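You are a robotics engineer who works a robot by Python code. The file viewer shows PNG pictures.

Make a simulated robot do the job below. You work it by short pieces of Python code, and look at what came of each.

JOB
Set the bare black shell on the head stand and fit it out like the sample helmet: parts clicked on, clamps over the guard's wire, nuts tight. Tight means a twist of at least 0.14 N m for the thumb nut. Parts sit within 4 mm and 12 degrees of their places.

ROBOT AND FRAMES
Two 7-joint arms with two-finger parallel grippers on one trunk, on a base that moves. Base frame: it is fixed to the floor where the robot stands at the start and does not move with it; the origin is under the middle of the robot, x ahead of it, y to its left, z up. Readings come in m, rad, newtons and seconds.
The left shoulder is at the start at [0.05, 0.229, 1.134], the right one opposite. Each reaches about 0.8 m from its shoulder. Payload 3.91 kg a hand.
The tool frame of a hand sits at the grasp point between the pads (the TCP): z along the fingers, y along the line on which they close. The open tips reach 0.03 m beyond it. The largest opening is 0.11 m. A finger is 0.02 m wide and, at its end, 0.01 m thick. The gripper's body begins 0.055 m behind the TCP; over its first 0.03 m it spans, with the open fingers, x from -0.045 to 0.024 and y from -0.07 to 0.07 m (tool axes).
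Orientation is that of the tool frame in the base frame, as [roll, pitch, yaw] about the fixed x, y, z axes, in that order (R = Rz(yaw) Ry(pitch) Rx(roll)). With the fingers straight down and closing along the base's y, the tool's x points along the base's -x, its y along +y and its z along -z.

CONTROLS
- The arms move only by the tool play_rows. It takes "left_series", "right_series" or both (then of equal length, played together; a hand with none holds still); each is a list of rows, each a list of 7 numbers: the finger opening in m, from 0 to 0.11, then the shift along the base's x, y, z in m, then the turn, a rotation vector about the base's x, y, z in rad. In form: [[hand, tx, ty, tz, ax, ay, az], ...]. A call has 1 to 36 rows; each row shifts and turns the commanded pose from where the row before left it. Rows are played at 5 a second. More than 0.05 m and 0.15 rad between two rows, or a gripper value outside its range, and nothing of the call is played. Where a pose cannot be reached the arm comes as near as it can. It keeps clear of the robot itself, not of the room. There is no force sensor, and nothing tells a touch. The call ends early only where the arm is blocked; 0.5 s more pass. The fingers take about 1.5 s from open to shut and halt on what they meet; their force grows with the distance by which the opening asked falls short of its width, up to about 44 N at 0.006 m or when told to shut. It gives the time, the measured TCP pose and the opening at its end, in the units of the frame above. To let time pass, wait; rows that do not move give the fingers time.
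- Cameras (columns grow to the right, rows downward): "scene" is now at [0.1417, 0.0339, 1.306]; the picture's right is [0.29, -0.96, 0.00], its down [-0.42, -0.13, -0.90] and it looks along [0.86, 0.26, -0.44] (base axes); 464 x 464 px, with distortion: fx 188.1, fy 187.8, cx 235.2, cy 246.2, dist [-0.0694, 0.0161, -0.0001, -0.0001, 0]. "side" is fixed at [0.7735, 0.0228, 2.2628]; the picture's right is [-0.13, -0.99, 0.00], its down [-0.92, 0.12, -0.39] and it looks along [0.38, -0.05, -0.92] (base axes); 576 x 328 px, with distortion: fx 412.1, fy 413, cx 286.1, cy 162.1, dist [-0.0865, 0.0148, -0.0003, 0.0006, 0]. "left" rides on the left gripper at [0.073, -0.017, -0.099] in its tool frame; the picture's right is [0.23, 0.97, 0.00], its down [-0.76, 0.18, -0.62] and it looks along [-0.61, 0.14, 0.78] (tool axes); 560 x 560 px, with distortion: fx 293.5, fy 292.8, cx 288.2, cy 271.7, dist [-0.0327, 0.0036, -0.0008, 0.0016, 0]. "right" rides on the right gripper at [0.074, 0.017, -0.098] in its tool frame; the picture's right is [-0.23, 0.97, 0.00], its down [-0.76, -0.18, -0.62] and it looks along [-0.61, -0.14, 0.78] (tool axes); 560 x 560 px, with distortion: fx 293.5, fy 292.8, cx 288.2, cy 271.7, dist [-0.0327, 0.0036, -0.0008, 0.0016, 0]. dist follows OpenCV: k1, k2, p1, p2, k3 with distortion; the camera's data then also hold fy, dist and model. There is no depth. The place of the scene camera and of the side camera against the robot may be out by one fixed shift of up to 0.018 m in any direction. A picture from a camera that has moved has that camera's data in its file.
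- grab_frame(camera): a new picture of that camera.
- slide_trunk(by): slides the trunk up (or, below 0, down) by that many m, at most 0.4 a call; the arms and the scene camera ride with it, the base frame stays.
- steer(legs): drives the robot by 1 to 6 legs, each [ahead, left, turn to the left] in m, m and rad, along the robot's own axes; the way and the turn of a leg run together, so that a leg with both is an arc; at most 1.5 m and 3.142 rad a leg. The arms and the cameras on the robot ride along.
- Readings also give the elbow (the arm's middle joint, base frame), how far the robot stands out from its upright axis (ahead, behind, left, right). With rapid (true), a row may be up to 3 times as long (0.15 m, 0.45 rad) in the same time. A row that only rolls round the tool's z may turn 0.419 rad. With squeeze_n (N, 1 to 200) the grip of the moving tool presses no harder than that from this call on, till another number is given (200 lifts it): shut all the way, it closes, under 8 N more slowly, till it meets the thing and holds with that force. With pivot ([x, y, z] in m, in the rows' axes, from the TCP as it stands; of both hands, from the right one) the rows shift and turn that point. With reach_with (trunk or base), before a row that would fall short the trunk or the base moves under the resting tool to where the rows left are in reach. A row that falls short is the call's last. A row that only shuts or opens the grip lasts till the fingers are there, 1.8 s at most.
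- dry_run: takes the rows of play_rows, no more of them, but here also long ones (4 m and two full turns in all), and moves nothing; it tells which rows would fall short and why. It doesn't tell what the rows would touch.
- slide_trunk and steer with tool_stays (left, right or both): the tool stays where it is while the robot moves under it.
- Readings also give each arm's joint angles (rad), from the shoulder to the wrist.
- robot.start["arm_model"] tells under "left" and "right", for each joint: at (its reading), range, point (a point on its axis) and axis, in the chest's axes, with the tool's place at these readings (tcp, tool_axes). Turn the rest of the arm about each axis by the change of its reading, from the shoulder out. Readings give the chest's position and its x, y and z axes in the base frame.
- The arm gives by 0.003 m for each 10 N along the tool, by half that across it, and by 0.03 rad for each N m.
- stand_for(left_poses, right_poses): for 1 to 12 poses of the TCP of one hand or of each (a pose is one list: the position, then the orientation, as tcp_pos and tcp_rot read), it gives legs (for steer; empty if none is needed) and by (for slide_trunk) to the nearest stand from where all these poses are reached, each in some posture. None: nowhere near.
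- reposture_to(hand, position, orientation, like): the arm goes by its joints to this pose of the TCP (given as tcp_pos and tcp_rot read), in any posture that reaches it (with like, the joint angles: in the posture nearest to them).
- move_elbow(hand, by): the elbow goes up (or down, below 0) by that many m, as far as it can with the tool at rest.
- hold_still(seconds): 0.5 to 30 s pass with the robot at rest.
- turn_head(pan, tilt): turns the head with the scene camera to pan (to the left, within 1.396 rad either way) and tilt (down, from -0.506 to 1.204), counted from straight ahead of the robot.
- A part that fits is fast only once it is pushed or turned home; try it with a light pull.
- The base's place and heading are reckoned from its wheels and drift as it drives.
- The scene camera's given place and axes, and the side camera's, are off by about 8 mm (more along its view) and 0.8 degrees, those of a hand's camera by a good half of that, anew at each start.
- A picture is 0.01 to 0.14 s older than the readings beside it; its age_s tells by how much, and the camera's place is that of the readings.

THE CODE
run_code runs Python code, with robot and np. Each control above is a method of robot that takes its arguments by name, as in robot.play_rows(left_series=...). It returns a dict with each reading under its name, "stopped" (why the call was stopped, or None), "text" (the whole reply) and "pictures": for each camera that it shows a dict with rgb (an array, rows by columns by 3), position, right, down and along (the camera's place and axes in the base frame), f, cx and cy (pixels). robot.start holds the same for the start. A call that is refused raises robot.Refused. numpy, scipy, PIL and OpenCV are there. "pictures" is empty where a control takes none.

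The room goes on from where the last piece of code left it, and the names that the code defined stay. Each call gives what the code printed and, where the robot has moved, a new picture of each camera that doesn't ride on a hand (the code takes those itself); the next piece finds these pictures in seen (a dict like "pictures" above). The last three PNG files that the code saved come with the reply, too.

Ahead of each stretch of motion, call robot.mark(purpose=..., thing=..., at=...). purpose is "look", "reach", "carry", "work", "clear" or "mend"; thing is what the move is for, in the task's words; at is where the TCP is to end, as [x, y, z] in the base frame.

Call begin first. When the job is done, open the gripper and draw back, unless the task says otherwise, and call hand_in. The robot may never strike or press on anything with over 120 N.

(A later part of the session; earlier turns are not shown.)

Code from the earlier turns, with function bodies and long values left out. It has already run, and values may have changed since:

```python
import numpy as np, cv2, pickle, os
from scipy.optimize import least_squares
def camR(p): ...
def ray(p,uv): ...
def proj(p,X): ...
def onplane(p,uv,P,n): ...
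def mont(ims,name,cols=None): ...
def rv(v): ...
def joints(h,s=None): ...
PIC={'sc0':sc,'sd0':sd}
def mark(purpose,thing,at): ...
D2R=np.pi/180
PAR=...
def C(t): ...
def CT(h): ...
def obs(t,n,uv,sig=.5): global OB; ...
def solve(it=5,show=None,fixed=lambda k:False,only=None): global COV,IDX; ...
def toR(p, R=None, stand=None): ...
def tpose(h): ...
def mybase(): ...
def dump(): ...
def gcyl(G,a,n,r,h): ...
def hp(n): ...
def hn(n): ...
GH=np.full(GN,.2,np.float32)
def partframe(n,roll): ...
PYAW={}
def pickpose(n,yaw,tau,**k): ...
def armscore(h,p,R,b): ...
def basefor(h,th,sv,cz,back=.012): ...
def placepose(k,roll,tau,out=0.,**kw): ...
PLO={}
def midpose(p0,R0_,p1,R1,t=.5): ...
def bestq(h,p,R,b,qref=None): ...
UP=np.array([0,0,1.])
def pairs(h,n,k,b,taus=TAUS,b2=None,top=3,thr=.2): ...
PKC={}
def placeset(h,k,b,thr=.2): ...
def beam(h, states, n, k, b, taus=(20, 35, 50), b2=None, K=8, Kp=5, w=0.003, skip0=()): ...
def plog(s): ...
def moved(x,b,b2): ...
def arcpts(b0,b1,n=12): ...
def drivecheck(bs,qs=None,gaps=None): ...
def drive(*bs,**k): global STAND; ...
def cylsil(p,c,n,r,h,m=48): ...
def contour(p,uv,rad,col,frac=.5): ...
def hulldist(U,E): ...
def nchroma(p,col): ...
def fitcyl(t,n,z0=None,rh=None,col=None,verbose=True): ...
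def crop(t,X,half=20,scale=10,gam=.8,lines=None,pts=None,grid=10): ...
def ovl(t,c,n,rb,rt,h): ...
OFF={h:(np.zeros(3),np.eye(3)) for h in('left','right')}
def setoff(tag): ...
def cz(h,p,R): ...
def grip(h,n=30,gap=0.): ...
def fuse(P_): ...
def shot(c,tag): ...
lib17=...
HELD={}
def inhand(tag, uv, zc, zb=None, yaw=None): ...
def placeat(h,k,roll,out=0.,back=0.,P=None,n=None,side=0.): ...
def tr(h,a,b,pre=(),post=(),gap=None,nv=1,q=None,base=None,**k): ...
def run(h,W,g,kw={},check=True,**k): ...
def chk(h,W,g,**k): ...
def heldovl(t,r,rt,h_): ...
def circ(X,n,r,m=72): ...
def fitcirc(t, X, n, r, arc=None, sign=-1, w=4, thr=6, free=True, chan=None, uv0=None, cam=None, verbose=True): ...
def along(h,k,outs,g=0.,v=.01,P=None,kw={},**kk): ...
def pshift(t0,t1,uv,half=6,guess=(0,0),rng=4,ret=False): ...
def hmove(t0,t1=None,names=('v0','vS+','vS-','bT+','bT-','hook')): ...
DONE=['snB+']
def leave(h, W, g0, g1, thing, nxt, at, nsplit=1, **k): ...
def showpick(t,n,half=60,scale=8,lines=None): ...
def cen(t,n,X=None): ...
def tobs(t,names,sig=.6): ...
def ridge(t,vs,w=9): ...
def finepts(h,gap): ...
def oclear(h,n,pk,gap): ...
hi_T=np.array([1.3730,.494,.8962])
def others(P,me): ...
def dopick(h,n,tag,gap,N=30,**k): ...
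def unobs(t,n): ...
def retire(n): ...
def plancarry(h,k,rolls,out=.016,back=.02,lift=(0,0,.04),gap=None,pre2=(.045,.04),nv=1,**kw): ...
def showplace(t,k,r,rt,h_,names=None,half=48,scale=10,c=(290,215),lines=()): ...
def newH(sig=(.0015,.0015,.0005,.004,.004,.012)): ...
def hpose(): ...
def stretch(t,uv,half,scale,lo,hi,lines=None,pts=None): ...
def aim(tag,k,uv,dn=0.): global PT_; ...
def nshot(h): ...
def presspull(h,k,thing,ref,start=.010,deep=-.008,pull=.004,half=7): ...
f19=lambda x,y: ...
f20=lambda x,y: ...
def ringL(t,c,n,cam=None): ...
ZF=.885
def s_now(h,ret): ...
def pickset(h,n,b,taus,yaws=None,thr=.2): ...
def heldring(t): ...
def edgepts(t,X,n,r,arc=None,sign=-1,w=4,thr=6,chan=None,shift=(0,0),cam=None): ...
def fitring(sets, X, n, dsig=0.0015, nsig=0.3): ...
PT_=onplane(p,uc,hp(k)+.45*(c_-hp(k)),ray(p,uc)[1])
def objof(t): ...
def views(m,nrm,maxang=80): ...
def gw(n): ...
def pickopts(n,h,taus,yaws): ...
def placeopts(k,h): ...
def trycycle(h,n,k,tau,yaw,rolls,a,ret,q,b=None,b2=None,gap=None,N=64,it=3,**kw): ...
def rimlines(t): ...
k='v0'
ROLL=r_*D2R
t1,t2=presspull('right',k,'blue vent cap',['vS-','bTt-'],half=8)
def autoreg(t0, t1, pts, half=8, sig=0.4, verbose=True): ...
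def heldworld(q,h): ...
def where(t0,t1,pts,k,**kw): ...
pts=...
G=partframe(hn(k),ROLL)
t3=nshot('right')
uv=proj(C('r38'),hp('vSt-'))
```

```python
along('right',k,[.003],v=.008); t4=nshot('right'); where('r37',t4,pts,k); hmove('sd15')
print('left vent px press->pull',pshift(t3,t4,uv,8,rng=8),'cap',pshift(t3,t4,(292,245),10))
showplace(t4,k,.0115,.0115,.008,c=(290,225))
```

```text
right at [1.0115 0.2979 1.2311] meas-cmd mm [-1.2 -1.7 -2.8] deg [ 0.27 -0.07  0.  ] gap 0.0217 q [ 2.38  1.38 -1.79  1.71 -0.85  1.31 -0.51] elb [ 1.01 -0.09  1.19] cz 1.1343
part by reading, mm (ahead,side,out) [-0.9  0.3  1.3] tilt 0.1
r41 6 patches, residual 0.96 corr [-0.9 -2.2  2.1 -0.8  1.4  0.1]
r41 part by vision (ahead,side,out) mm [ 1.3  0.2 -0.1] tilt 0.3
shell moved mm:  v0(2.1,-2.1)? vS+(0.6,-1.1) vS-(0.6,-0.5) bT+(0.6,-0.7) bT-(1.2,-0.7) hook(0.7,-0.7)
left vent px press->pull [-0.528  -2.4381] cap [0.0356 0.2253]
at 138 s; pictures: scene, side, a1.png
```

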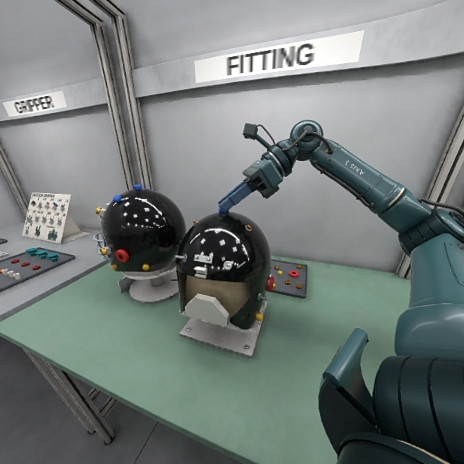

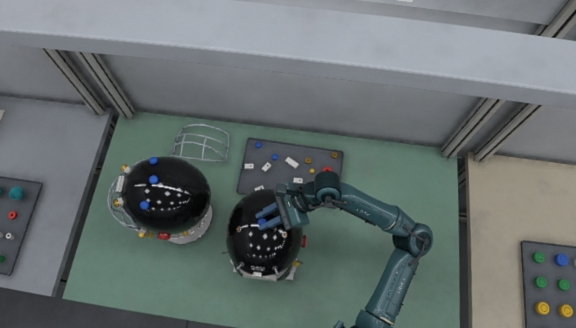

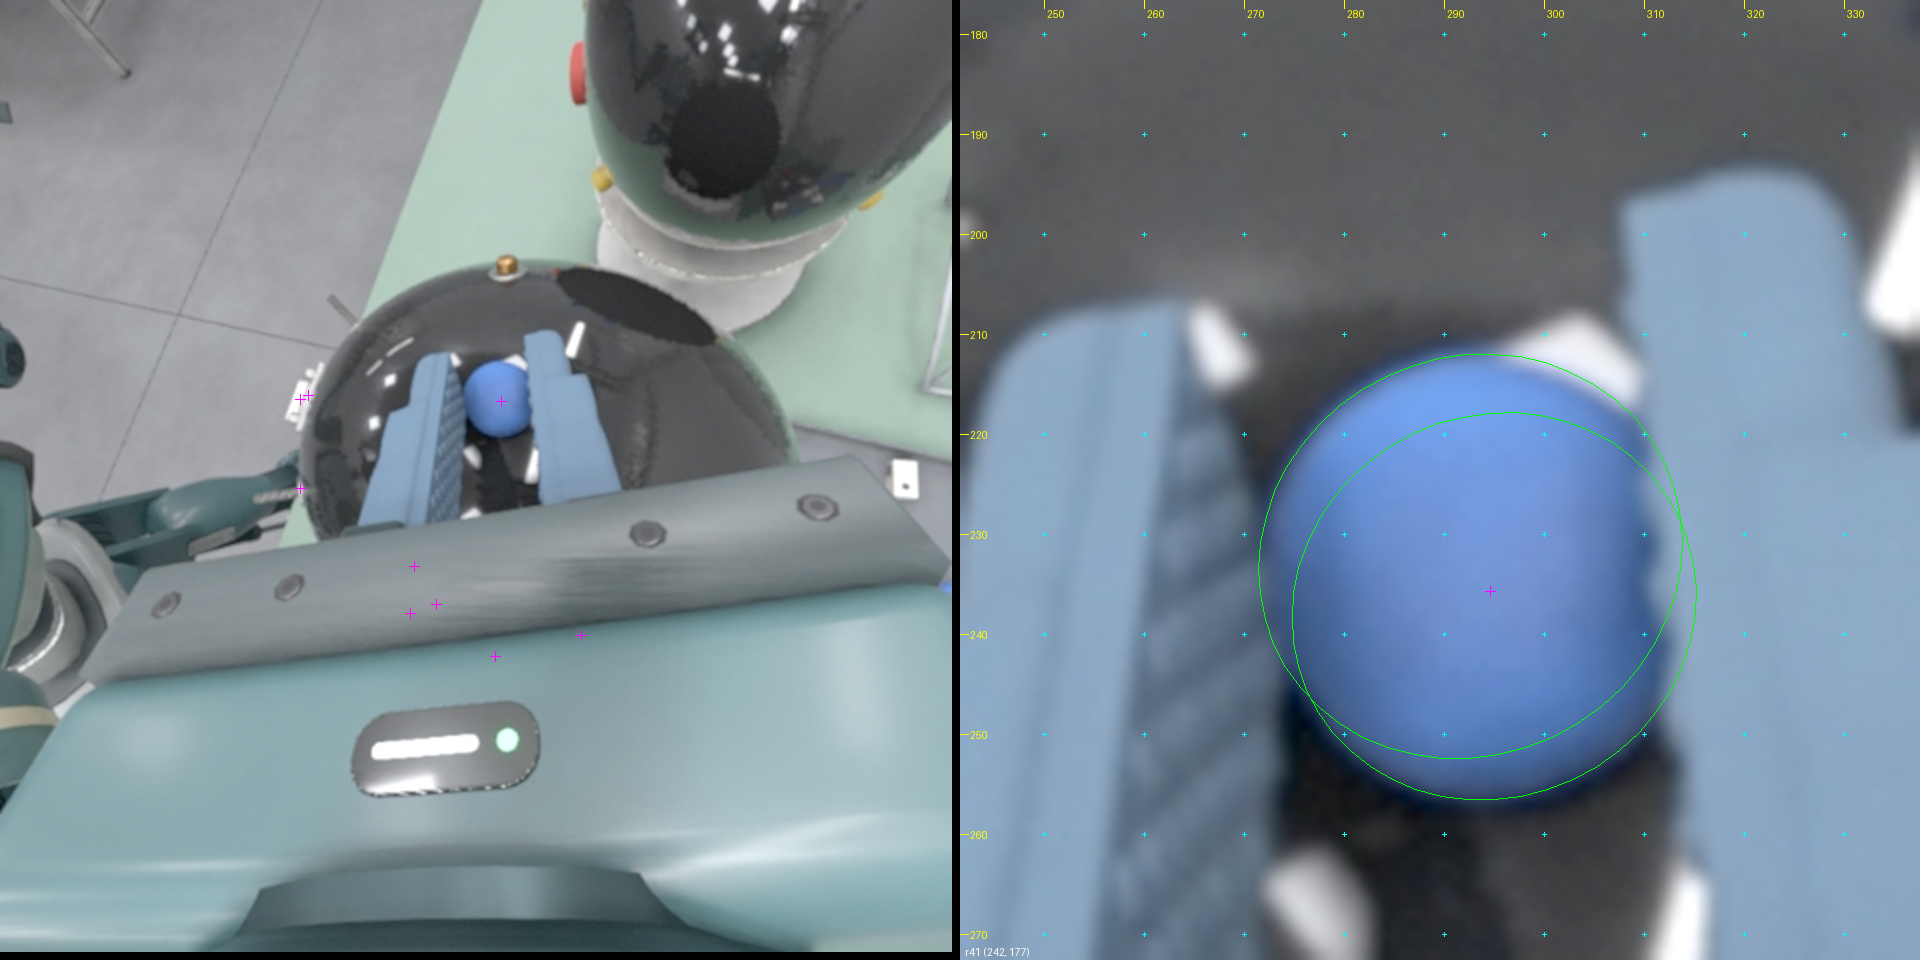

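```python
DONE.append('v0'); gcyl(GH,hp('v0'),hn('v0'),.0115,.011); PLO.clear(); PKC.clear(); dump()
a=tpose('right'); ret=UP*.022-a[1][:,2]*.012; q=joints('right')
for tau,yaw in[(50,66),(55,70)]: trycycle('right','B2','vS+',tau,yaw,(35,50),a,ret,q)
TAU=50*D2R; YAW=68*D2R; pk=pickpose('B2',YAW,TAU,h0=.0017); print(oclear('right','B2',pk,.029))
W,qe,s=tr('right',a,(pk[0]+UP*.025,pk[1]),pre=[(a[0]+ret,a[1])],gap=.03,it=5); chk('right',W,.03)
if s>.8:
    leave('right',W,.03,.029,'blue vent cap','blue vent cap',pk[0]); t=nshot('right'); print(t); shot('side','sd15')
    showpick(t,'B2',60,8,lines=ovl(t,np.r_[PAR['p','B2'][:2],ZF],UP,.0115,.0115,.008)+rimlines(t))
```

```text
B2 t50 y66 o3.9 | 1.00 m 1.36 arm 4.08 self 8.48 body 2.55 fing 1.07 err 1.49 rows 11 q [ 1.67  1.16 -2.04  0.95 -0.72  0.53 -0.77]
      vS+ r35 1.00 m 1.03 arm 4.12 self 8.59 body 2.40 fing 1.09 err 1.50 rows 12 q [ 2.32  1.99 -1.78  2.2  -0.81  0.85 -0.94]
      vS+ r50 1.00 m 1.55 arm 4.12 self 8.59 body 2.58 fing 1.26 err 1.49 rows 12 q [ 2.28  1.87 -1.76  2.05 -0.64  1.03 -1.25]
B2 t55 y70 o4.0 | 1.00 m 1.36 arm 4.51 self 8.50 body 2.67 fing 1.06 err 1.49 rows 11 q [ 1.58  1.18 -1.96  0.92 -0.49  0.54 -1.06]
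      vS+ r35 1.00 m 1.06 arm 4.54 self 8.64 body 2.62 fing 1.09 err 1.50 rows 12 q [ 2.19  2.01 -1.74  2.19 -0.63  0.76 -1.15]
      vS+ r50 1.00 m 1.62 arm 4.54 self 8.64 body 2.86 fing 1.23 err 1.49 rows 12 q [ 2.18  1.88 -1.74  2.03 -0.5   1.   -1.4 ]
0.0048302456609606555
1.00 m 1.60 arm 4.14 self 8.54 body 1.91 fing 1.06 err 1.49 rows 11 q [ 1.68  1.14 -2.08  0.91 -0.61  0.56 -0.87]
right 14 rows margin 0.48 (j3) err 0.000 0.00 clear 0.103 self 0.137 hand 0.006 helmet row 0 q [ 1.68  1.14 -2.08  0.91 -0.62  0.56 -0.87]
right at [1.3248 0.3085 0.9403] meas-cmd mm [ 1.9 -0.2  1.7] deg [ 0.2  -0.31  0.2 ] gap 0.0294 q [ 1.7   1.13 -2.12  0.88 -0.56  0.57 -0.92] elb [1.03 0.   1.14] cz 1.1327
r42
at 141 s; pictures: scene, side, a1.png
```

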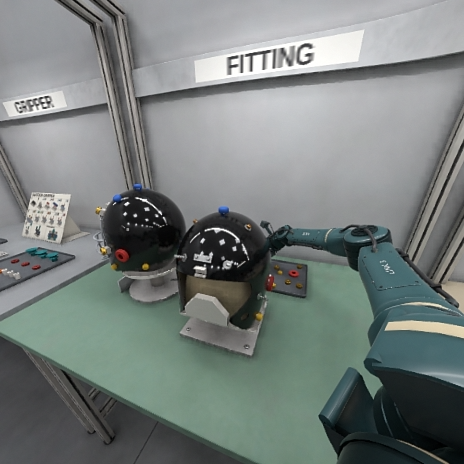

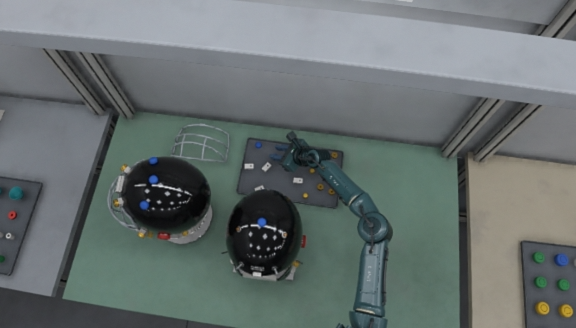

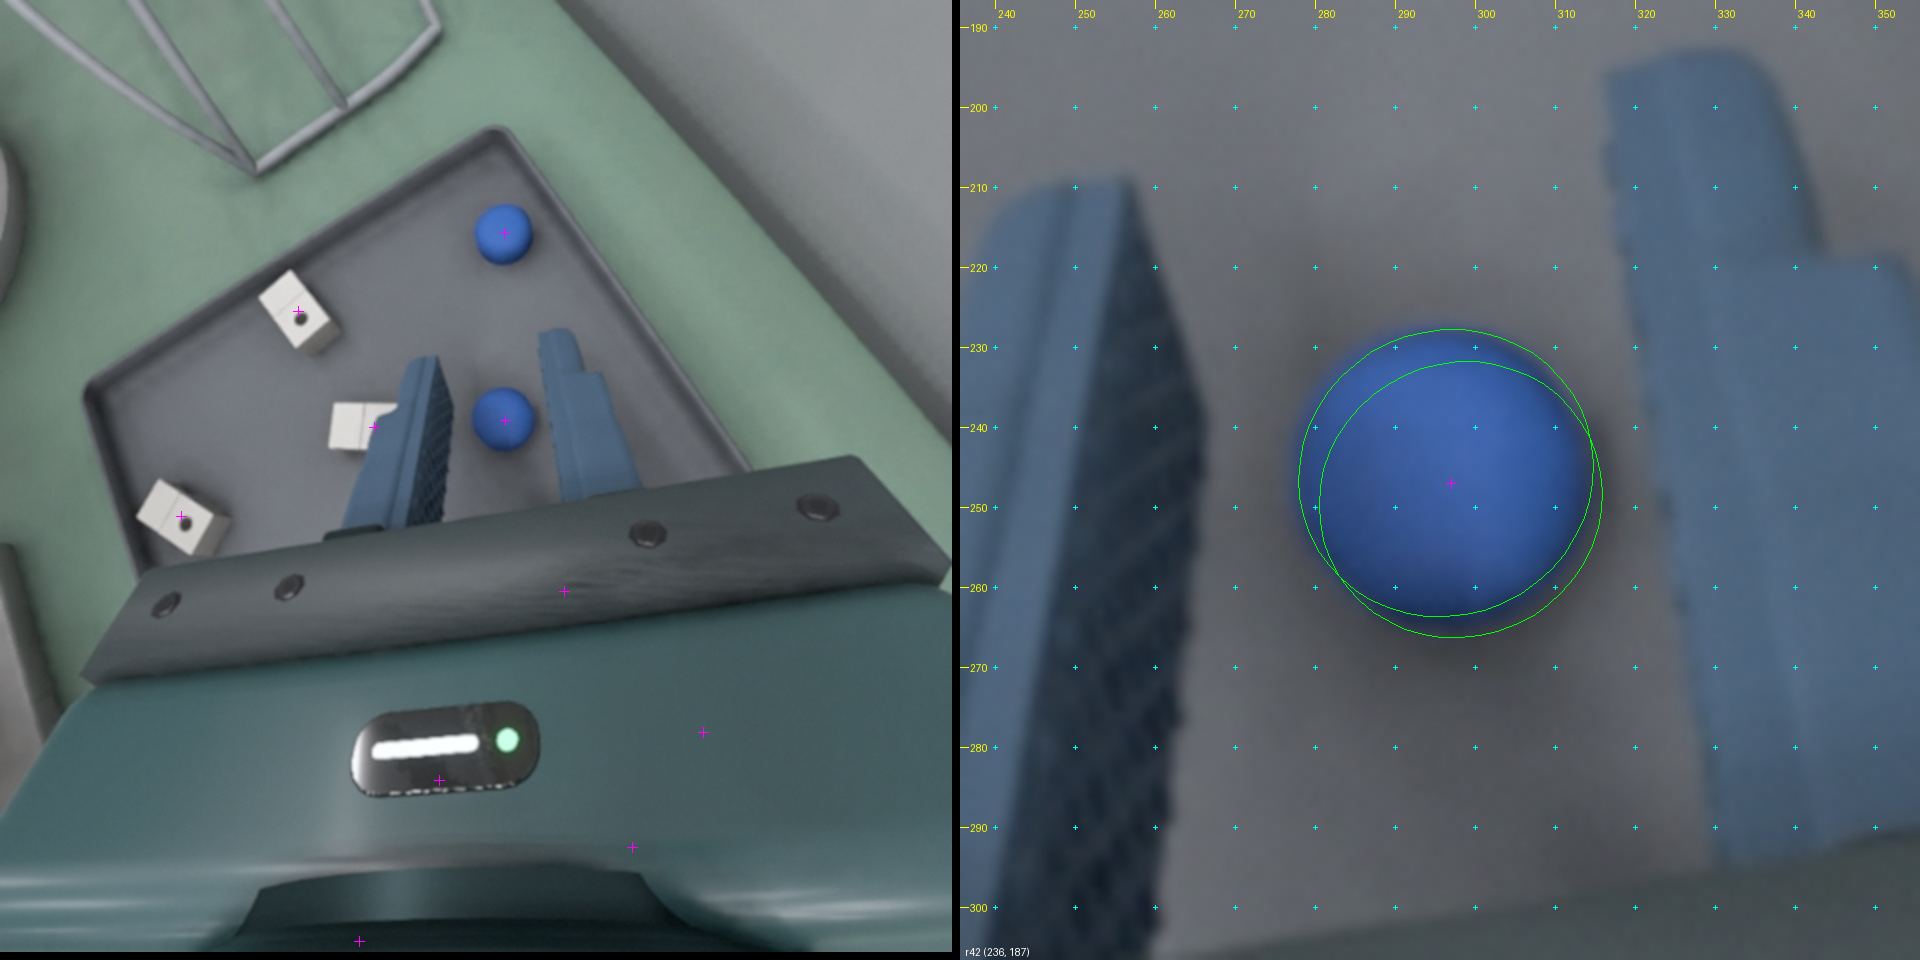

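```python
tobs('r42',['B2','B1'],.4)
ok=dopick('right','B2','r42',.029,N=44,h0=.0015); t=nshot('right'); print(t); tobs(t,['B1'],.4)
showpick(t,'B2',48,10,lines=ovl(t,np.r_[PAR['p','B2'][:2],ZF],UP,.0115,.0115,.008))
```

```text
B2 [-1.2 -0.9] B1 [-1.  -0.2] r42 2 rms 0.13 worst B2 [0.1 0.1] | nuis [ 0.5  0.3 -0.2] [-0.01  0.03 -0.  ]
offset cmd-true mm [-1.9  1.2 -1.4] deg [-0.23  0.31 -0.2 ]
right at [1.3205 0.3106 0.9119] meas-cmd mm [-0.5  0.5 -0.2] deg [ 0.33 -0.14 -0.09] gap 0.0294 q [ 1.61  1.12 -2.08  0.88 -0.52  0.52 -0.95] elb [1.03 0.01 1.13] cz 1.1327
gap 0.0216
r43
B1 [-0.8 -0.2] r43 1 rms 0.04 worst B1 [0. 0.] | nuis [0.3 0.1 0. ] [-0.    0.02  0.01]
at 143 s; pictures: scene, side, a1.png
```

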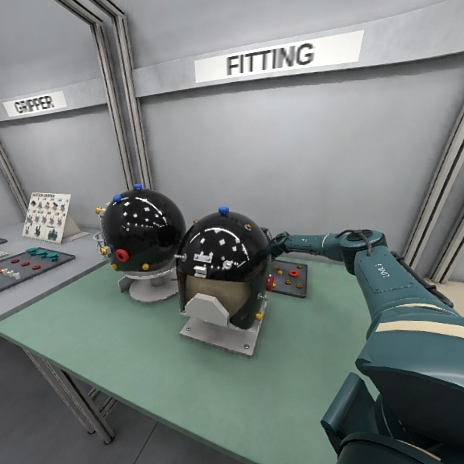

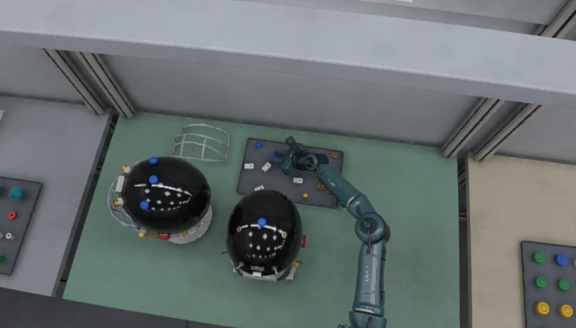

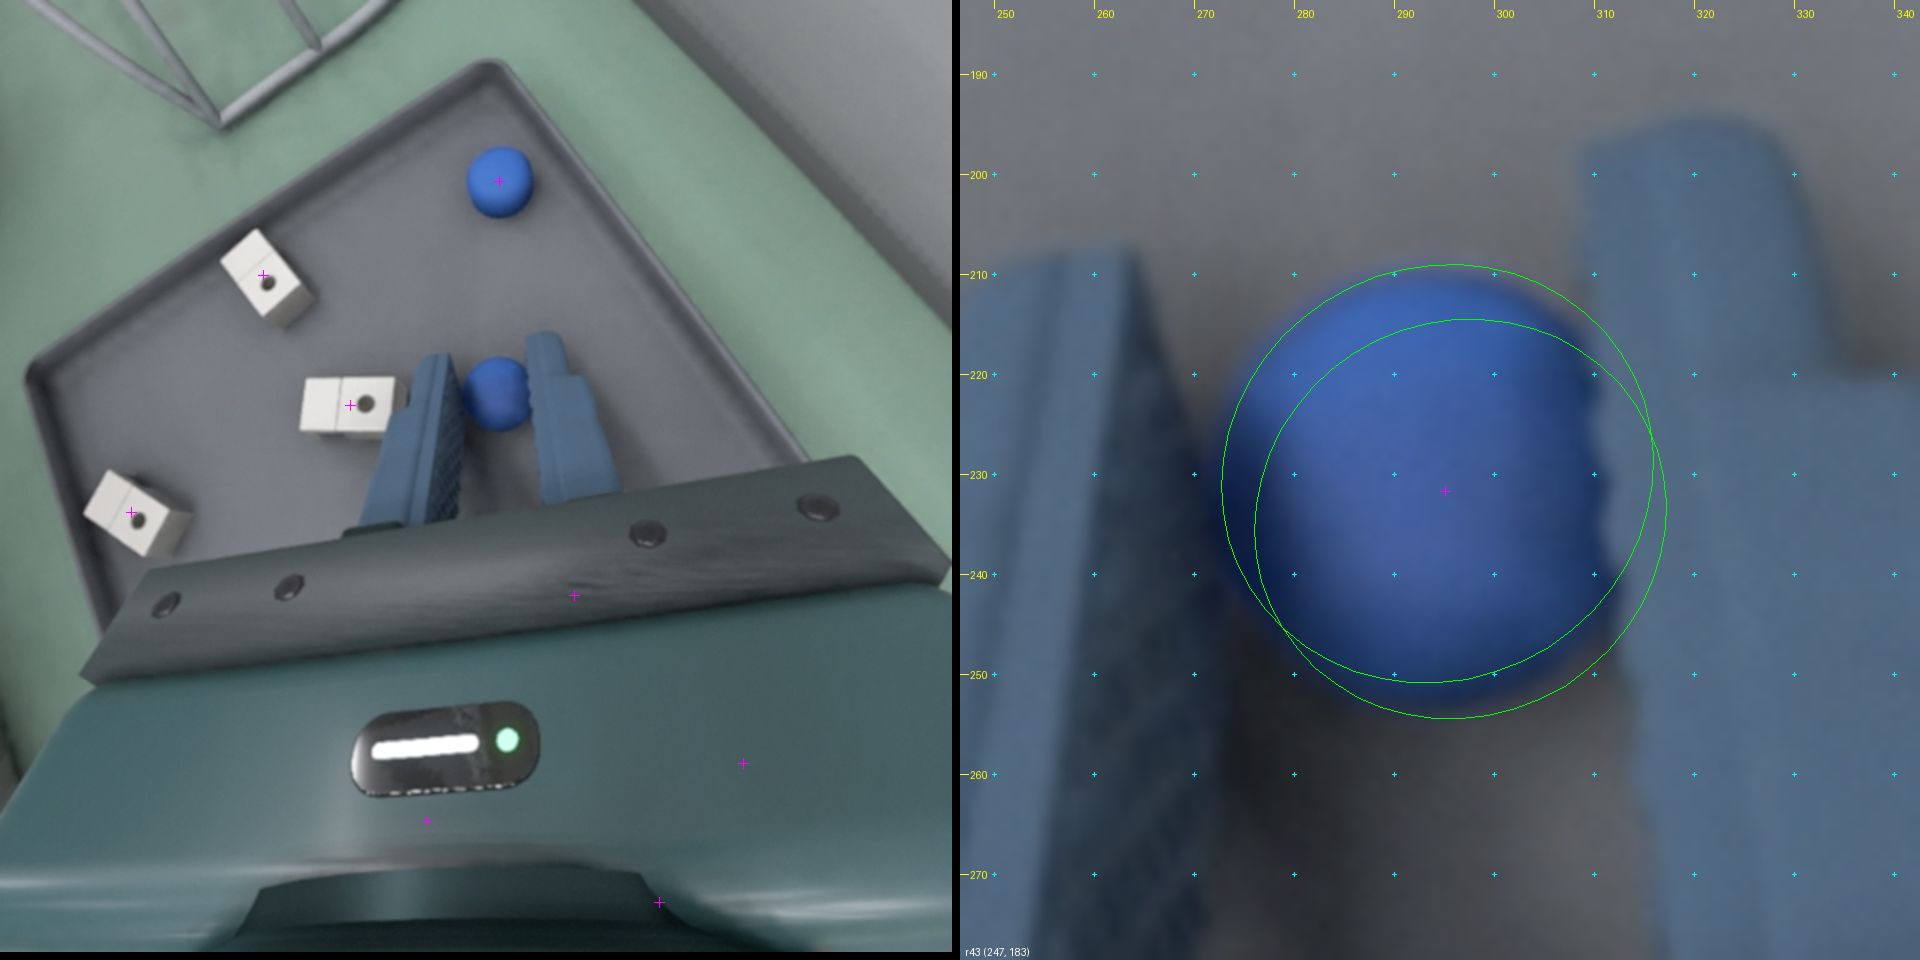

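```python
inhand('r43',(293.5,231.7),ZF+.004); k='vS+'
PL=plancarry('right',k,(45,55),out=.016,back=.024,pre2=(.03,.06),lift=(0,0,.05),it=4)
r_=max(PL,key=lambda r:PL[r][2]); ROLL=r_*D2R; W=PL[r_][0]; sim=chk('right',W,0.022)
if PL[r_][2]>.8:
    mark('carry','blue vent cap',toR(placeat('right',k,ROLL)[0])); run('right',W,0.); t=nshot('right'); print(t)
    u1,L1=fitcirc(t,hp(k),hn(k),.008,arc=(40,220),w=5); u2,L2=fitcirc(t,hp(k)+hn(k)*.004,hn(k),.004,chan='yellow',w=5); showplace(t,k,.0115,.0115,.008,lines=[L1,L2]); print(u1,u2)
```

```text
part in tool mm [-10.3   0.5  30.6] axis [ 0.766 -0.003 -0.642]
45 helmet 0.021 1.00 m 1.29 arm 4.06 self 8.52 body 2.75 fing 1.04 err 1.49 rows 11 q [ 2.36  1.97 -1.76  2.06 -0.68  1.08 -1.16]
55 helmet 0.020 1.00 m 1.29 arm 4.06 self 8.52 body 2.83 fing 1.18 err 1.49 rows 11 q [ 2.32  1.87 -1.75  1.94 -0.6   1.21 -1.33]
right 13 rows margin 0.40 (j3) err 0.000 0.00 clear 0.101 self 0.137 hand 0.017 helmet row 12 q [ 2.33  1.97 -1.75  2.06 -0.67  1.08 -1.17]
right at [0.9972 0.2001 1.1947] meas-cmd mm [-2.3  1.5 -0.8] deg [ 0.25  0.27 -0.05] gap 0.0216 q [ 2.33  1.97 -1.76  2.06 -0.67  1.07 -1.18] elb [ 0.93 -0.19  1.06] cz 1.1357
r44
r44 shift [1.  1.7] r 8.1 n 31 med 0.03
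r44 shift [1.3 1.1] r 3.5 n 72 med 0.22
[296.1693 208.5446] [295.3974 205.3823]
at 146 s; pictures: scene, side, a1.png
```

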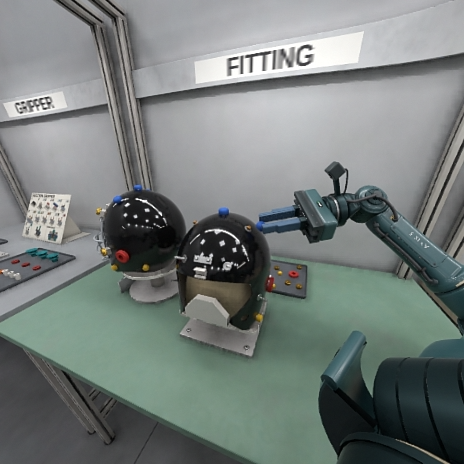

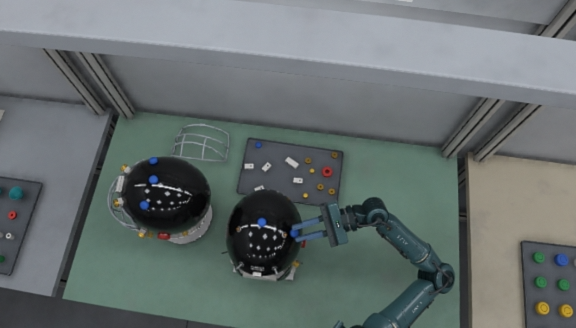

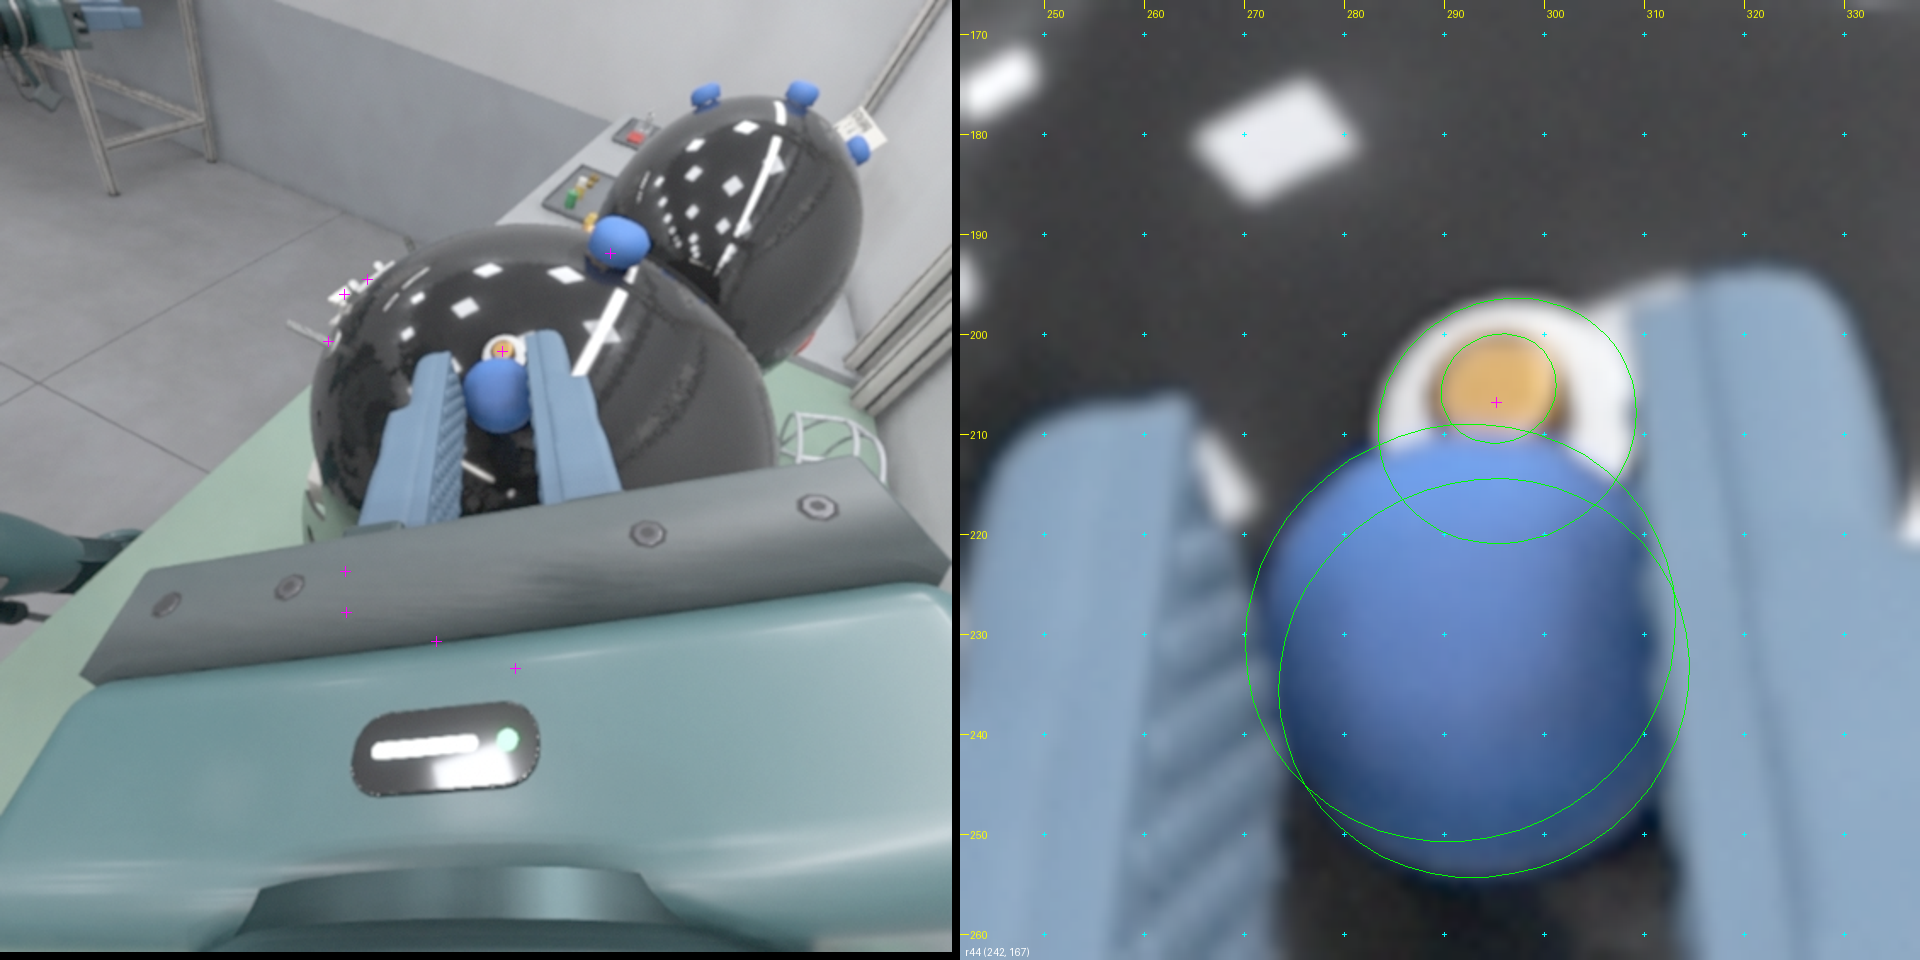

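```python
exec(lib17.replace("c[1]=0; n[1]=0","n[1]=0").replace("HELD={}",""))
c,F=HELD['right']; HELD['right']=(c+[0,.0005,0]-F[:,0]*.0003,F)
obs('r44','H:vS+',u1,.4); obs('r44','H:vSt+',u2,.5); solve(2,show=('r44',)); aim('r44',k,u1)
t1,t2=presspull('right',k,'blue vent cap',['v0t','bTt+'],deep=-.0125,pull=.003,half=8)
pts=[(hp('v0')+UP*.006,(364,142)),(hp('bTt+'),(172,190)),(hp('hook'),(200,173)),(PAR['p','mB0'],(472,55)),(PAR['p','mBL'],(415,57))]
for t in(t1,t2): where('r44',t,pts,k)
showplace(t2,k,.0115,.0115,.008,c=(290,225))
```

```text
r44 2 rms 0.12 worst H:vSt+ [-0.1  0.1] | nuis [-0.2 -0.4 -0.1] [ 0.02 -0.01 -0.  ]
offset cmd-true mm [ 2.7 -1.   0.9] deg [-0.27 -0.28  0.07]
aim vs model mm [ 0.  -0.1 -0. ]
right at [0.9897 0.2227 1.1935] meas-cmd mm [-3.9 -8.6  9.8] deg [2.06 0.5  0.55] gap 0.0216 q [ 2.31  1.92 -1.82  2.08 -0.65  0.96 -1.23] elb [ 0.94 -0.19  1.07] cz 1.1353
part by reading, mm (ahead,side,out) [-0.8 -0.2  2.4] tilt 1.9
shell moved mm:  v0(0.3,0.4) vS+(-2.0,-2.9)? vS-(0.0,0.5) bT+(0.5,-0.4) bT-(0.2,-0.9) hook(0.1,-0.5)
right at [0.9905 0.2213 1.1949] meas-cmd mm [-0.8 -0.9 -1.1] deg [0.66 0.13 0.03] gap 0.0216 q [ 2.33  1.92 -1.8   2.08 -0.68  1.   -1.17] elb [ 0.94 -0.18  1.07] cz 1.1353
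part by reading, mm (ahead,side,out) [-2.4 -0.8  3.8] tilt 0.4
shell moved mm:  v0(0.8,-1.0) vS+(-0.8,-6.1)? vS-(0.6,-0.7) bT+(1.6,-2.4) bT-(0.3,-2.3) hook(0.6,-2.5)
v0t shift press->pull [ 0.2 -1.4] if free [-0.6  3.5]
bTt+ shift press->pull [-0.2 -1.1] if free [3.3 2.3]
part in picture [0.  0.5] r45 r46
r45 5 patches, residual 0.51 corr [ 0.2 -0.8  0.9  0.3  1.8  1.2]
r45 part by vision (ahead,side,out) mm [-0.3 -0.5  0.6] tilt 1.9
r46 5 patches, residual 0.54 corr [-0.1 -2.1  2.5  0.   1.2  1.3]
r46 part by vision (ahead,side,out) mm [-0.3 -0.8  0.8] tilt 0.4
at 148 s; pictures: scene, side, a1.png
```

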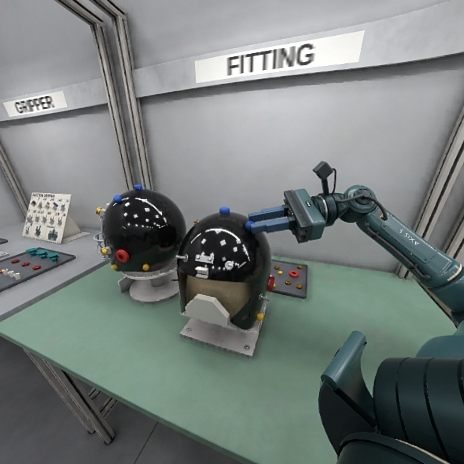

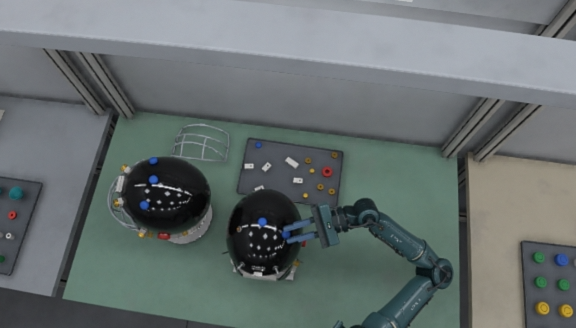

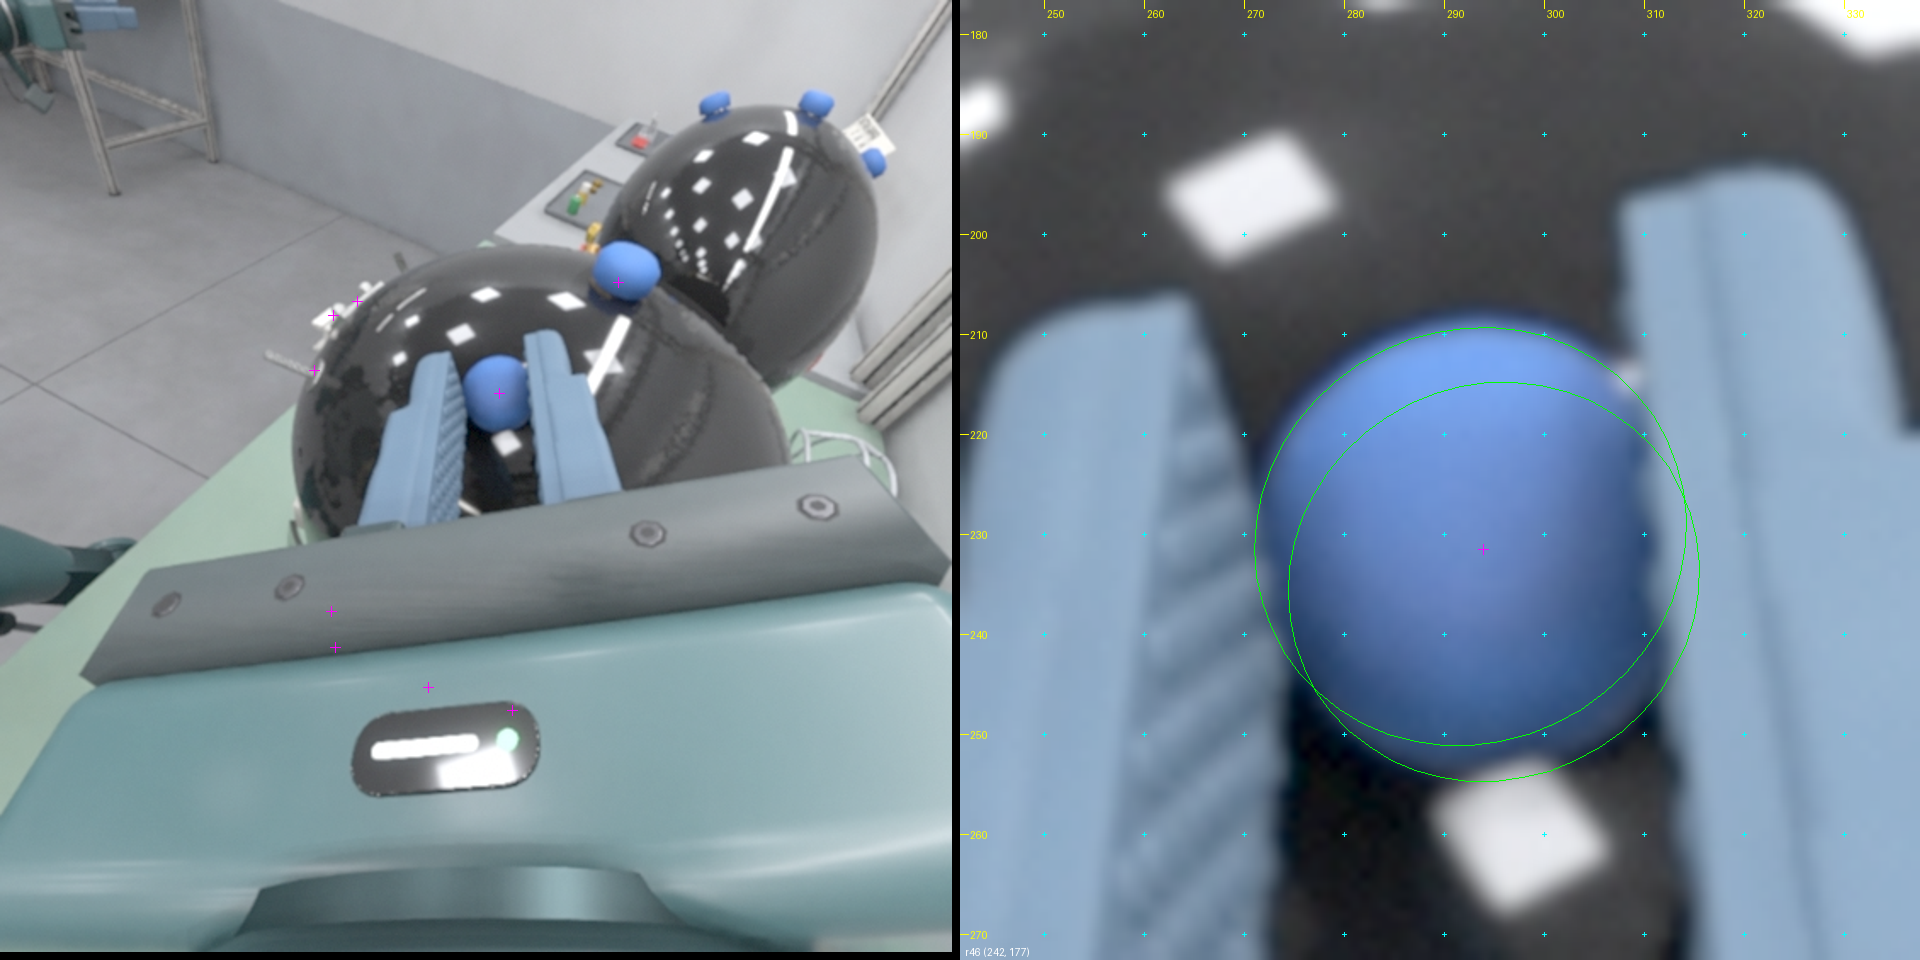

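```python
DONE.append('vS+'); gcyl(GH,hp('vS+'),hn('vS+'),.0115,.011); PLO.clear(); PKC.clear(); dump()
crop('r43',PAR['p','B1'],75,7,lines=rimlines('r43')+ovl('r43',np.r_[PAR['p','B1'][:2],ZF],UP,.011,.011,.008)).save('a2.png')
for tau in(45,55,60):
    print(tau,[(y,float(round(oclear('right','B1',pickpose('B1',y*D2R,tau*D2R,h0=.0017,s=.001),.027)*1e3,1))) for y in(10,15,20,25,30,35,40,45,50)])
for th in(70,80,90):
    for sv in(.06,.12,.18,.24):
        b=basefor('right',th*D2R,sv,1.135,back=.008)
        print(th,sv,[(y,t_,round(float(armscore('right',*pickpose('B1',y*D2R,t_*D2R),b)),2)) for y in(20,30,40) for t_ in(45,58)],[(t_,round(float(armscore('right',*pickpose('BU',PYAW['BU']+np.pi/2,t_*D2R),b)),2)) for t_ in(10,20,30,40)])
```

```text
45 [(10, 4.7), (15, 4.6), (20, 2.9), (25, 2.8), (30, 1.3), (35, 1.1), (40, 0.1), (45, -0.7), (50, -0.8)]
55 [(10, 6.4), (15, 6.4), (20, 5.0), (25, 4.6), (30, 3.0), (35, 2.7), (40, 1.4), (45, 0.7), (50, 0.1)]
60 [(10, -1.6), (15, -1.6), (20, -1.6), (25, -1.6), (30, -1.6), (35, -1.6), (40, -1.6), (45, -1.6), (50, -0.4)]
70 0.06 [(20, 45, -0.14), (20, 58, -0.1), (30, 45, 0.1), (30, 58, 0.17), (40, 45, 0.28), (40, 58, 0.44)] [(10, 0.36), (20, 0.39), (30, 0.17), (40, -0.07)]
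70 0.12 [(20, 45, -0.08), (20, 58, -0.09), (30, 45, 0.12), (30, 58, 0.16), (40, 45, 0.29), (40, 58, 0.41)] [(10, 0.49), (20, 0.39), (30, 0.17), (40, -0.07)]
70 0.18 [(20, 45, -0.12), (20, 58, -0.14), (30, 45, 0.06), (30, 58, 0.09), (40, 45, 0.21), (40, 58, 0.33)] [(10, 0.43), (20, 0.32), (30, 0.12), (40, -0.13)]
70 0.24 [(20, 45, -0.23), (20, 58, -0.24), (30, 45, -0.08), (30, 58, -0.02), (40, 45, 0.06), (40, 58, 0.18)] [(10, 0.13), (20, 0.19), (30, 0.03), (40, -0.22)]
80 0.06 [(20, 45, 0.01), (20, 58, -0.01), (30, 45, 0.24), (30, 58, 0.26), (40, 45, 0.43), (40, 58, 0.52)] [(10, 0.56), (20, 0.51), (30, 0.26), (40, 0.01)]
80 0.12 [(20, 45, 0.05), (20, 58, -0.01), (30, 45, 0.25), (30, 58, 0.23), (40, 45, 0.42), (40, 58, 0.48)] [(10, 0.64), (20, 0.51), (30, 0.25), (40, 0.0)]
80 0.18 [(20, 45, -0.01), (20, 58, -0.07), (30, 45, 0.17), (30, 58, 0.16), (40, 45, 0.33), (40, 58, 0.38)] [(10, 0.5), (20, 0.43), (30, 0.19), (40, -0.06)]
80 0.24 [(20, 45, -0.13), (20, 58, -0.17), (30, 45, 0.03), (30, 58, 0.04), (40, 45, 0.13), (40, 58, 0.27)] [(10, 0.17), (20, 0.25), (30, 0.1), (40, -0.16)]
90 0.06 [(20, 45, 0.13), (20, 58, 0.07), (30, 45, 0.33), (30, 58, 0.33), (40, 45, 0.54), (40, 58, 0.6)] [(10, 0.75), (20, 0.6), (30, 0.34), (40, 0.09)]
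90 0.12 [(20, 45, 0.14), (20, 58, 0.06), (30, 45, 0.33), (30, 58, 0.3), (40, 45, 0.52), (40, 58, 0.51)] [(10, 0.74), (20, 0.58), (30, 0.33), (40, 0.07)]
90 0.18 [(20, 45, 0.1), (20, 58, -0.0), (30, 45, 0.27), (30, 58, 0.22), (40, 45, 0.43), (40, 58, 0.46)] [(10, 0.55), (20, 0.52), (30, 0.26), (40, 0.01)]
90 0.24 [(20, 45, -0.03), (20, 58, -0.11), (30, 45, 0.11), (30, 58, 0.1), (40, 45, 0.15), (40, 58, 0.25)] [(10, 0.19), (20, 0.23), (30, 0.16), (40, -0.1)]
at 148 s; pictures: a2.png
```

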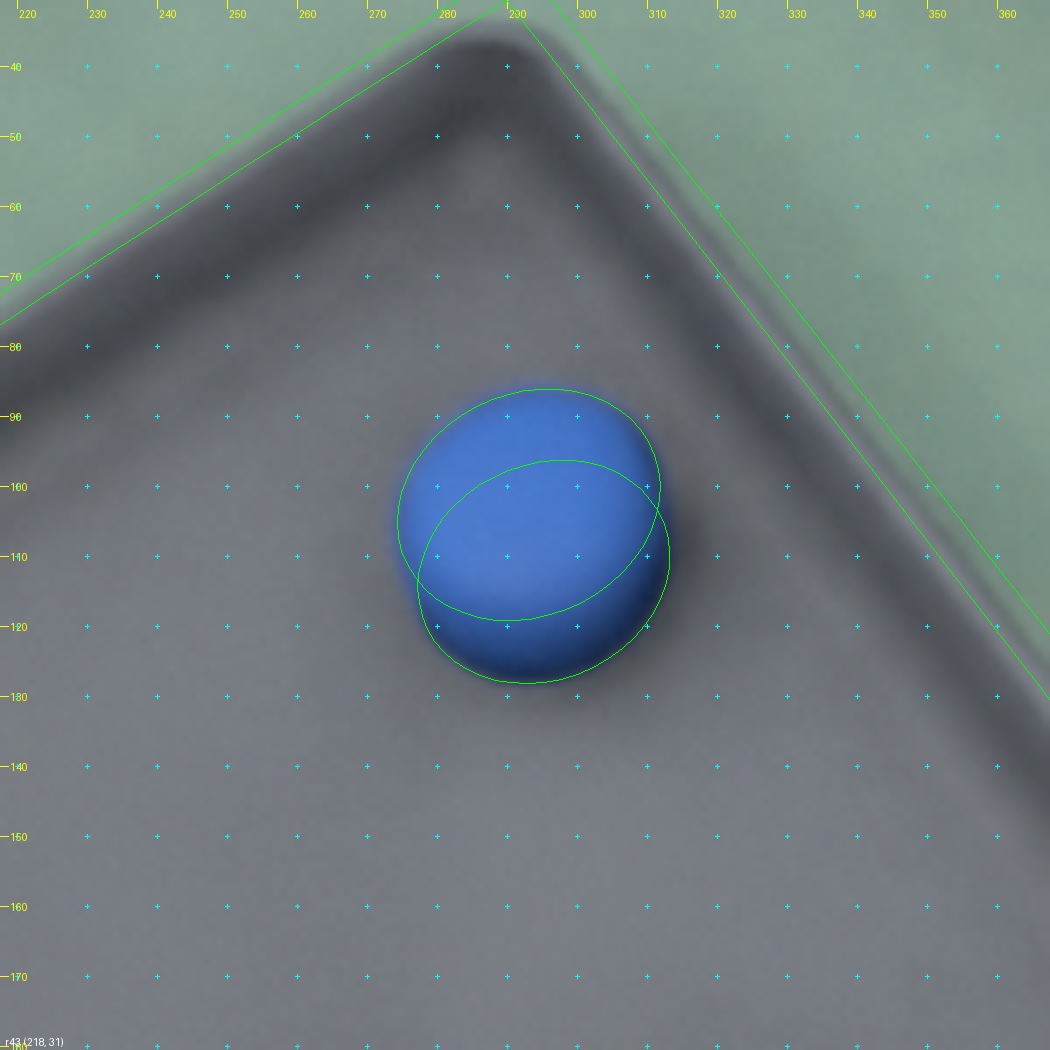

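```python
hi_T[0]=1.372; hi_T[1]=.4933
b0=mybase(); a=tpose('right'); ret=hn('vS+')*.022-a[1][:,2]*.015
for th,sv in[(88,.07),(88,.13)]:
    b2=basefor('right',th*D2R,sv,1.135,back=.01); print(b2)
    pk=pickpose('B1',32*D2R,54*D2R,h0=.0017,s=.002); ready=(np.array([1.28,.29,1.0]),pk[1]); rd0=moved(ready,b2,b0)
    W,q1,s=tr('right',a,rd0,pre=[(a[0]+ret,a[1])],gap=.03,near=[0]); drivecheck([b2],{'right':q1,'left':joints('left')})
    o=trycycle('right','B1','vS-',54,32,(150,165,180,195),ready,None,q1,b=b2,gap=.027,s=.002)
```

```text
[0.5326 0.028  1.5359 1.135 ]
1.00 m 1.33 arm 4.60 self 8.31 body 4.37 fing 2.02 err 1.49 rows 16 q [ 1.89  2.09 -1.79  1.8  -2.39  0.97  0.88]
wheel-leg 0.461  edge 0.006 | right hand 0.029 helmet arm 0.029 end [1.28 0.29 1.  ] | left hand 0.155 sample arm 0.138 end [0.01 0.45 1.09]
B1 t54 y32 o2.9 | 0.99 m 1.04 arm 0.99 self 8.60 body 2.84 fing 3.56 err 1.49 rows 3 q [ 1.99  1.62 -2.25  1.24 -2.35  0.65  1.11]
      vS- r150 0.25 m 0.25 arm 0.63 self 8.39 body 1.25 fing 0.37 err 1.48 rows 15 q [ 2.78  1.22 -2.14  1.91 -1.52  1.93  0.59]
      vS- r165 0.25 m 0.25 arm 1.03 self 8.62 body 1.08 fing 1.72 err 1.48 rows 14 q [ 2.68  1.3  -1.99  1.81 -1.41  1.92  0.36]
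      vS- r180 0.34 m 0.34 arm 1.03 self 8.69 body 1.25 fing 1.00 err 1.46 rows 18 q [ 2.65  1.33 -1.97  1.69 -1.26  1.9   0.12]
      vS- r195 0.29 m 0.29 arm 0.68 self 8.54 body 2.02 fing 1.75 err 1.29 rows 17 q [ 2.61  1.32 -1.96  1.54 -1.1   1.92 -0.11]
[0.5326 0.088  1.5359 1.135 ]
1.00 m 1.01 arm 4.75 self 7.92 body 4.16 fing 1.44 err 1.49 rows 16 q [ 1.78  2.26 -1.71  1.87 -2.31  0.89  0.8 ]
wheel-leg 0.461  edge 0.002 | right hand 0.029 helmet arm 0.029 end [1.28 0.29 1.  ] | left hand 0.155 sample arm 0.138 end [0.01 0.51 1.09]
B1 t54 y32 o2.9 | 0.89 m 1.16 arm 0.89 self 8.10 body 1.37 fing 4.33 err 1.50 rows 3 q [ 1.9   1.83 -2.06  1.39 -2.39  0.67  1.  ]
      vS- r150 0.33 m 0.41 arm 0.90 self 8.16 body 0.57 fing 0.45 err 0.33 rows 14 q [ 0.35  2.02  0.3   2.06 -1.32  1.79  0.57]
      vS- r165 0.46 m 0.46 arm 0.90 self 7.01 body 1.14 fing 0.60 err 1.48 rows 17 q [ 0.46  1.99  0.17  1.96 -1.18  1.74  0.3 ]
      vS- r180 0.55 m 0.55 arm 0.90 self 7.51 body 2.03 fing 0.69 err 1.46 rows 19 q [ 0.47  1.91  0.17  1.84 -1.06  1.79  0.07]
      vS- r195 0.15 m 0.15 arm 0.90 self 8.74 body 1.82 fing 1.18 err 0.22 rows 14 q [ 0.29  1.78  0.38  1.71 -0.99  1.92 -0.1 ]
at 148 s; pictures: none, as the robot has not moved
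```

```python
res=[]
for th in(68,74,80,86):
    for sv in(-.04,0,.04,.08,.12):
        b=basefor('right',th*D2R,sv,1.135,back=.006)
        s1=armscore('right',*pickpose('B1',34*D2R,55*D2R,h0=.0017,s=.002),b); s2=max((armscore('right',*placepose('vS-',r*D2R,55*D2R),b),r) for r in(135,150,165,180,195)); s3=armscore('right',*pickpose('BU',PYAW['BU']+np.pi/2,15*D2R),b)
        print(th,sv,'%.2f'%s1,'%.2f r%d'%s2,'BU %.2f'%s3,end=' | ')
    print()
print([(t_,float(round(oclear('right','B1',pickpose('B1',34*D2R,t_*D2R,h0=.0017,s=.002),.027)*1e3,1))) for t_ in(52,54,56,58)])
print([(y,float(round(oclear('right','B1',pickpose('B1',y*D2R,56*D2R,h0=.0017,s=.002),.026)*1e3,1))) for y in(30,34,38,42,46)])
```

```text
68 -0.04 0.06 0.49 r165 BU -1.00 | 68 0 0.20 0.44 r165 BU 0.08 | 68 0.04 0.26 0.41 r165 BU 0.37 | 68 0.08 0.27 0.43 r180 BU 0.44 | 68 0.12 0.25 0.44 r165 BU 0.44 | 
74 -0.04 0.16 0.45 r165 BU -1.00 | 74 0 0.27 0.42 r180 BU 0.19 | 74 0.04 0.31 0.43 r180 BU 0.49 | 74 0.08 0.32 0.43 r180 BU 0.53 | 74 0.12 0.29 0.44 r180 BU 0.52 | 
80 -0.04 0.24 0.41 r180 BU -1.00 | 80 0 0.33 0.42 r180 BU 0.31 | 80 0.04 0.36 0.43 r180 BU 0.58 | 80 0.08 0.36 0.43 r180 BU 0.58 | 80 0.12 0.34 0.44 r180 BU 0.60 | 
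86 -0.04 0.31 0.39 r180 BU 0.09 | 86 0 0.38 0.42 r180 BU 0.42 | 86 0.04 0.41 0.43 r180 BU 0.57 | 86 0.08 0.41 0.44 r180 BU 0.69 | 86 0.12 0.38 0.44 r180 BU 0.67 | 
[(52, 2.3), (54, 2.6), (56, 2.9), (58, 1.6)]
[(30, 3.3), (34, 2.9), (38, 2.1), (42, 1.1), (46, 0.9)]
at 148 s; pictures: none, as the robot has not moved
```

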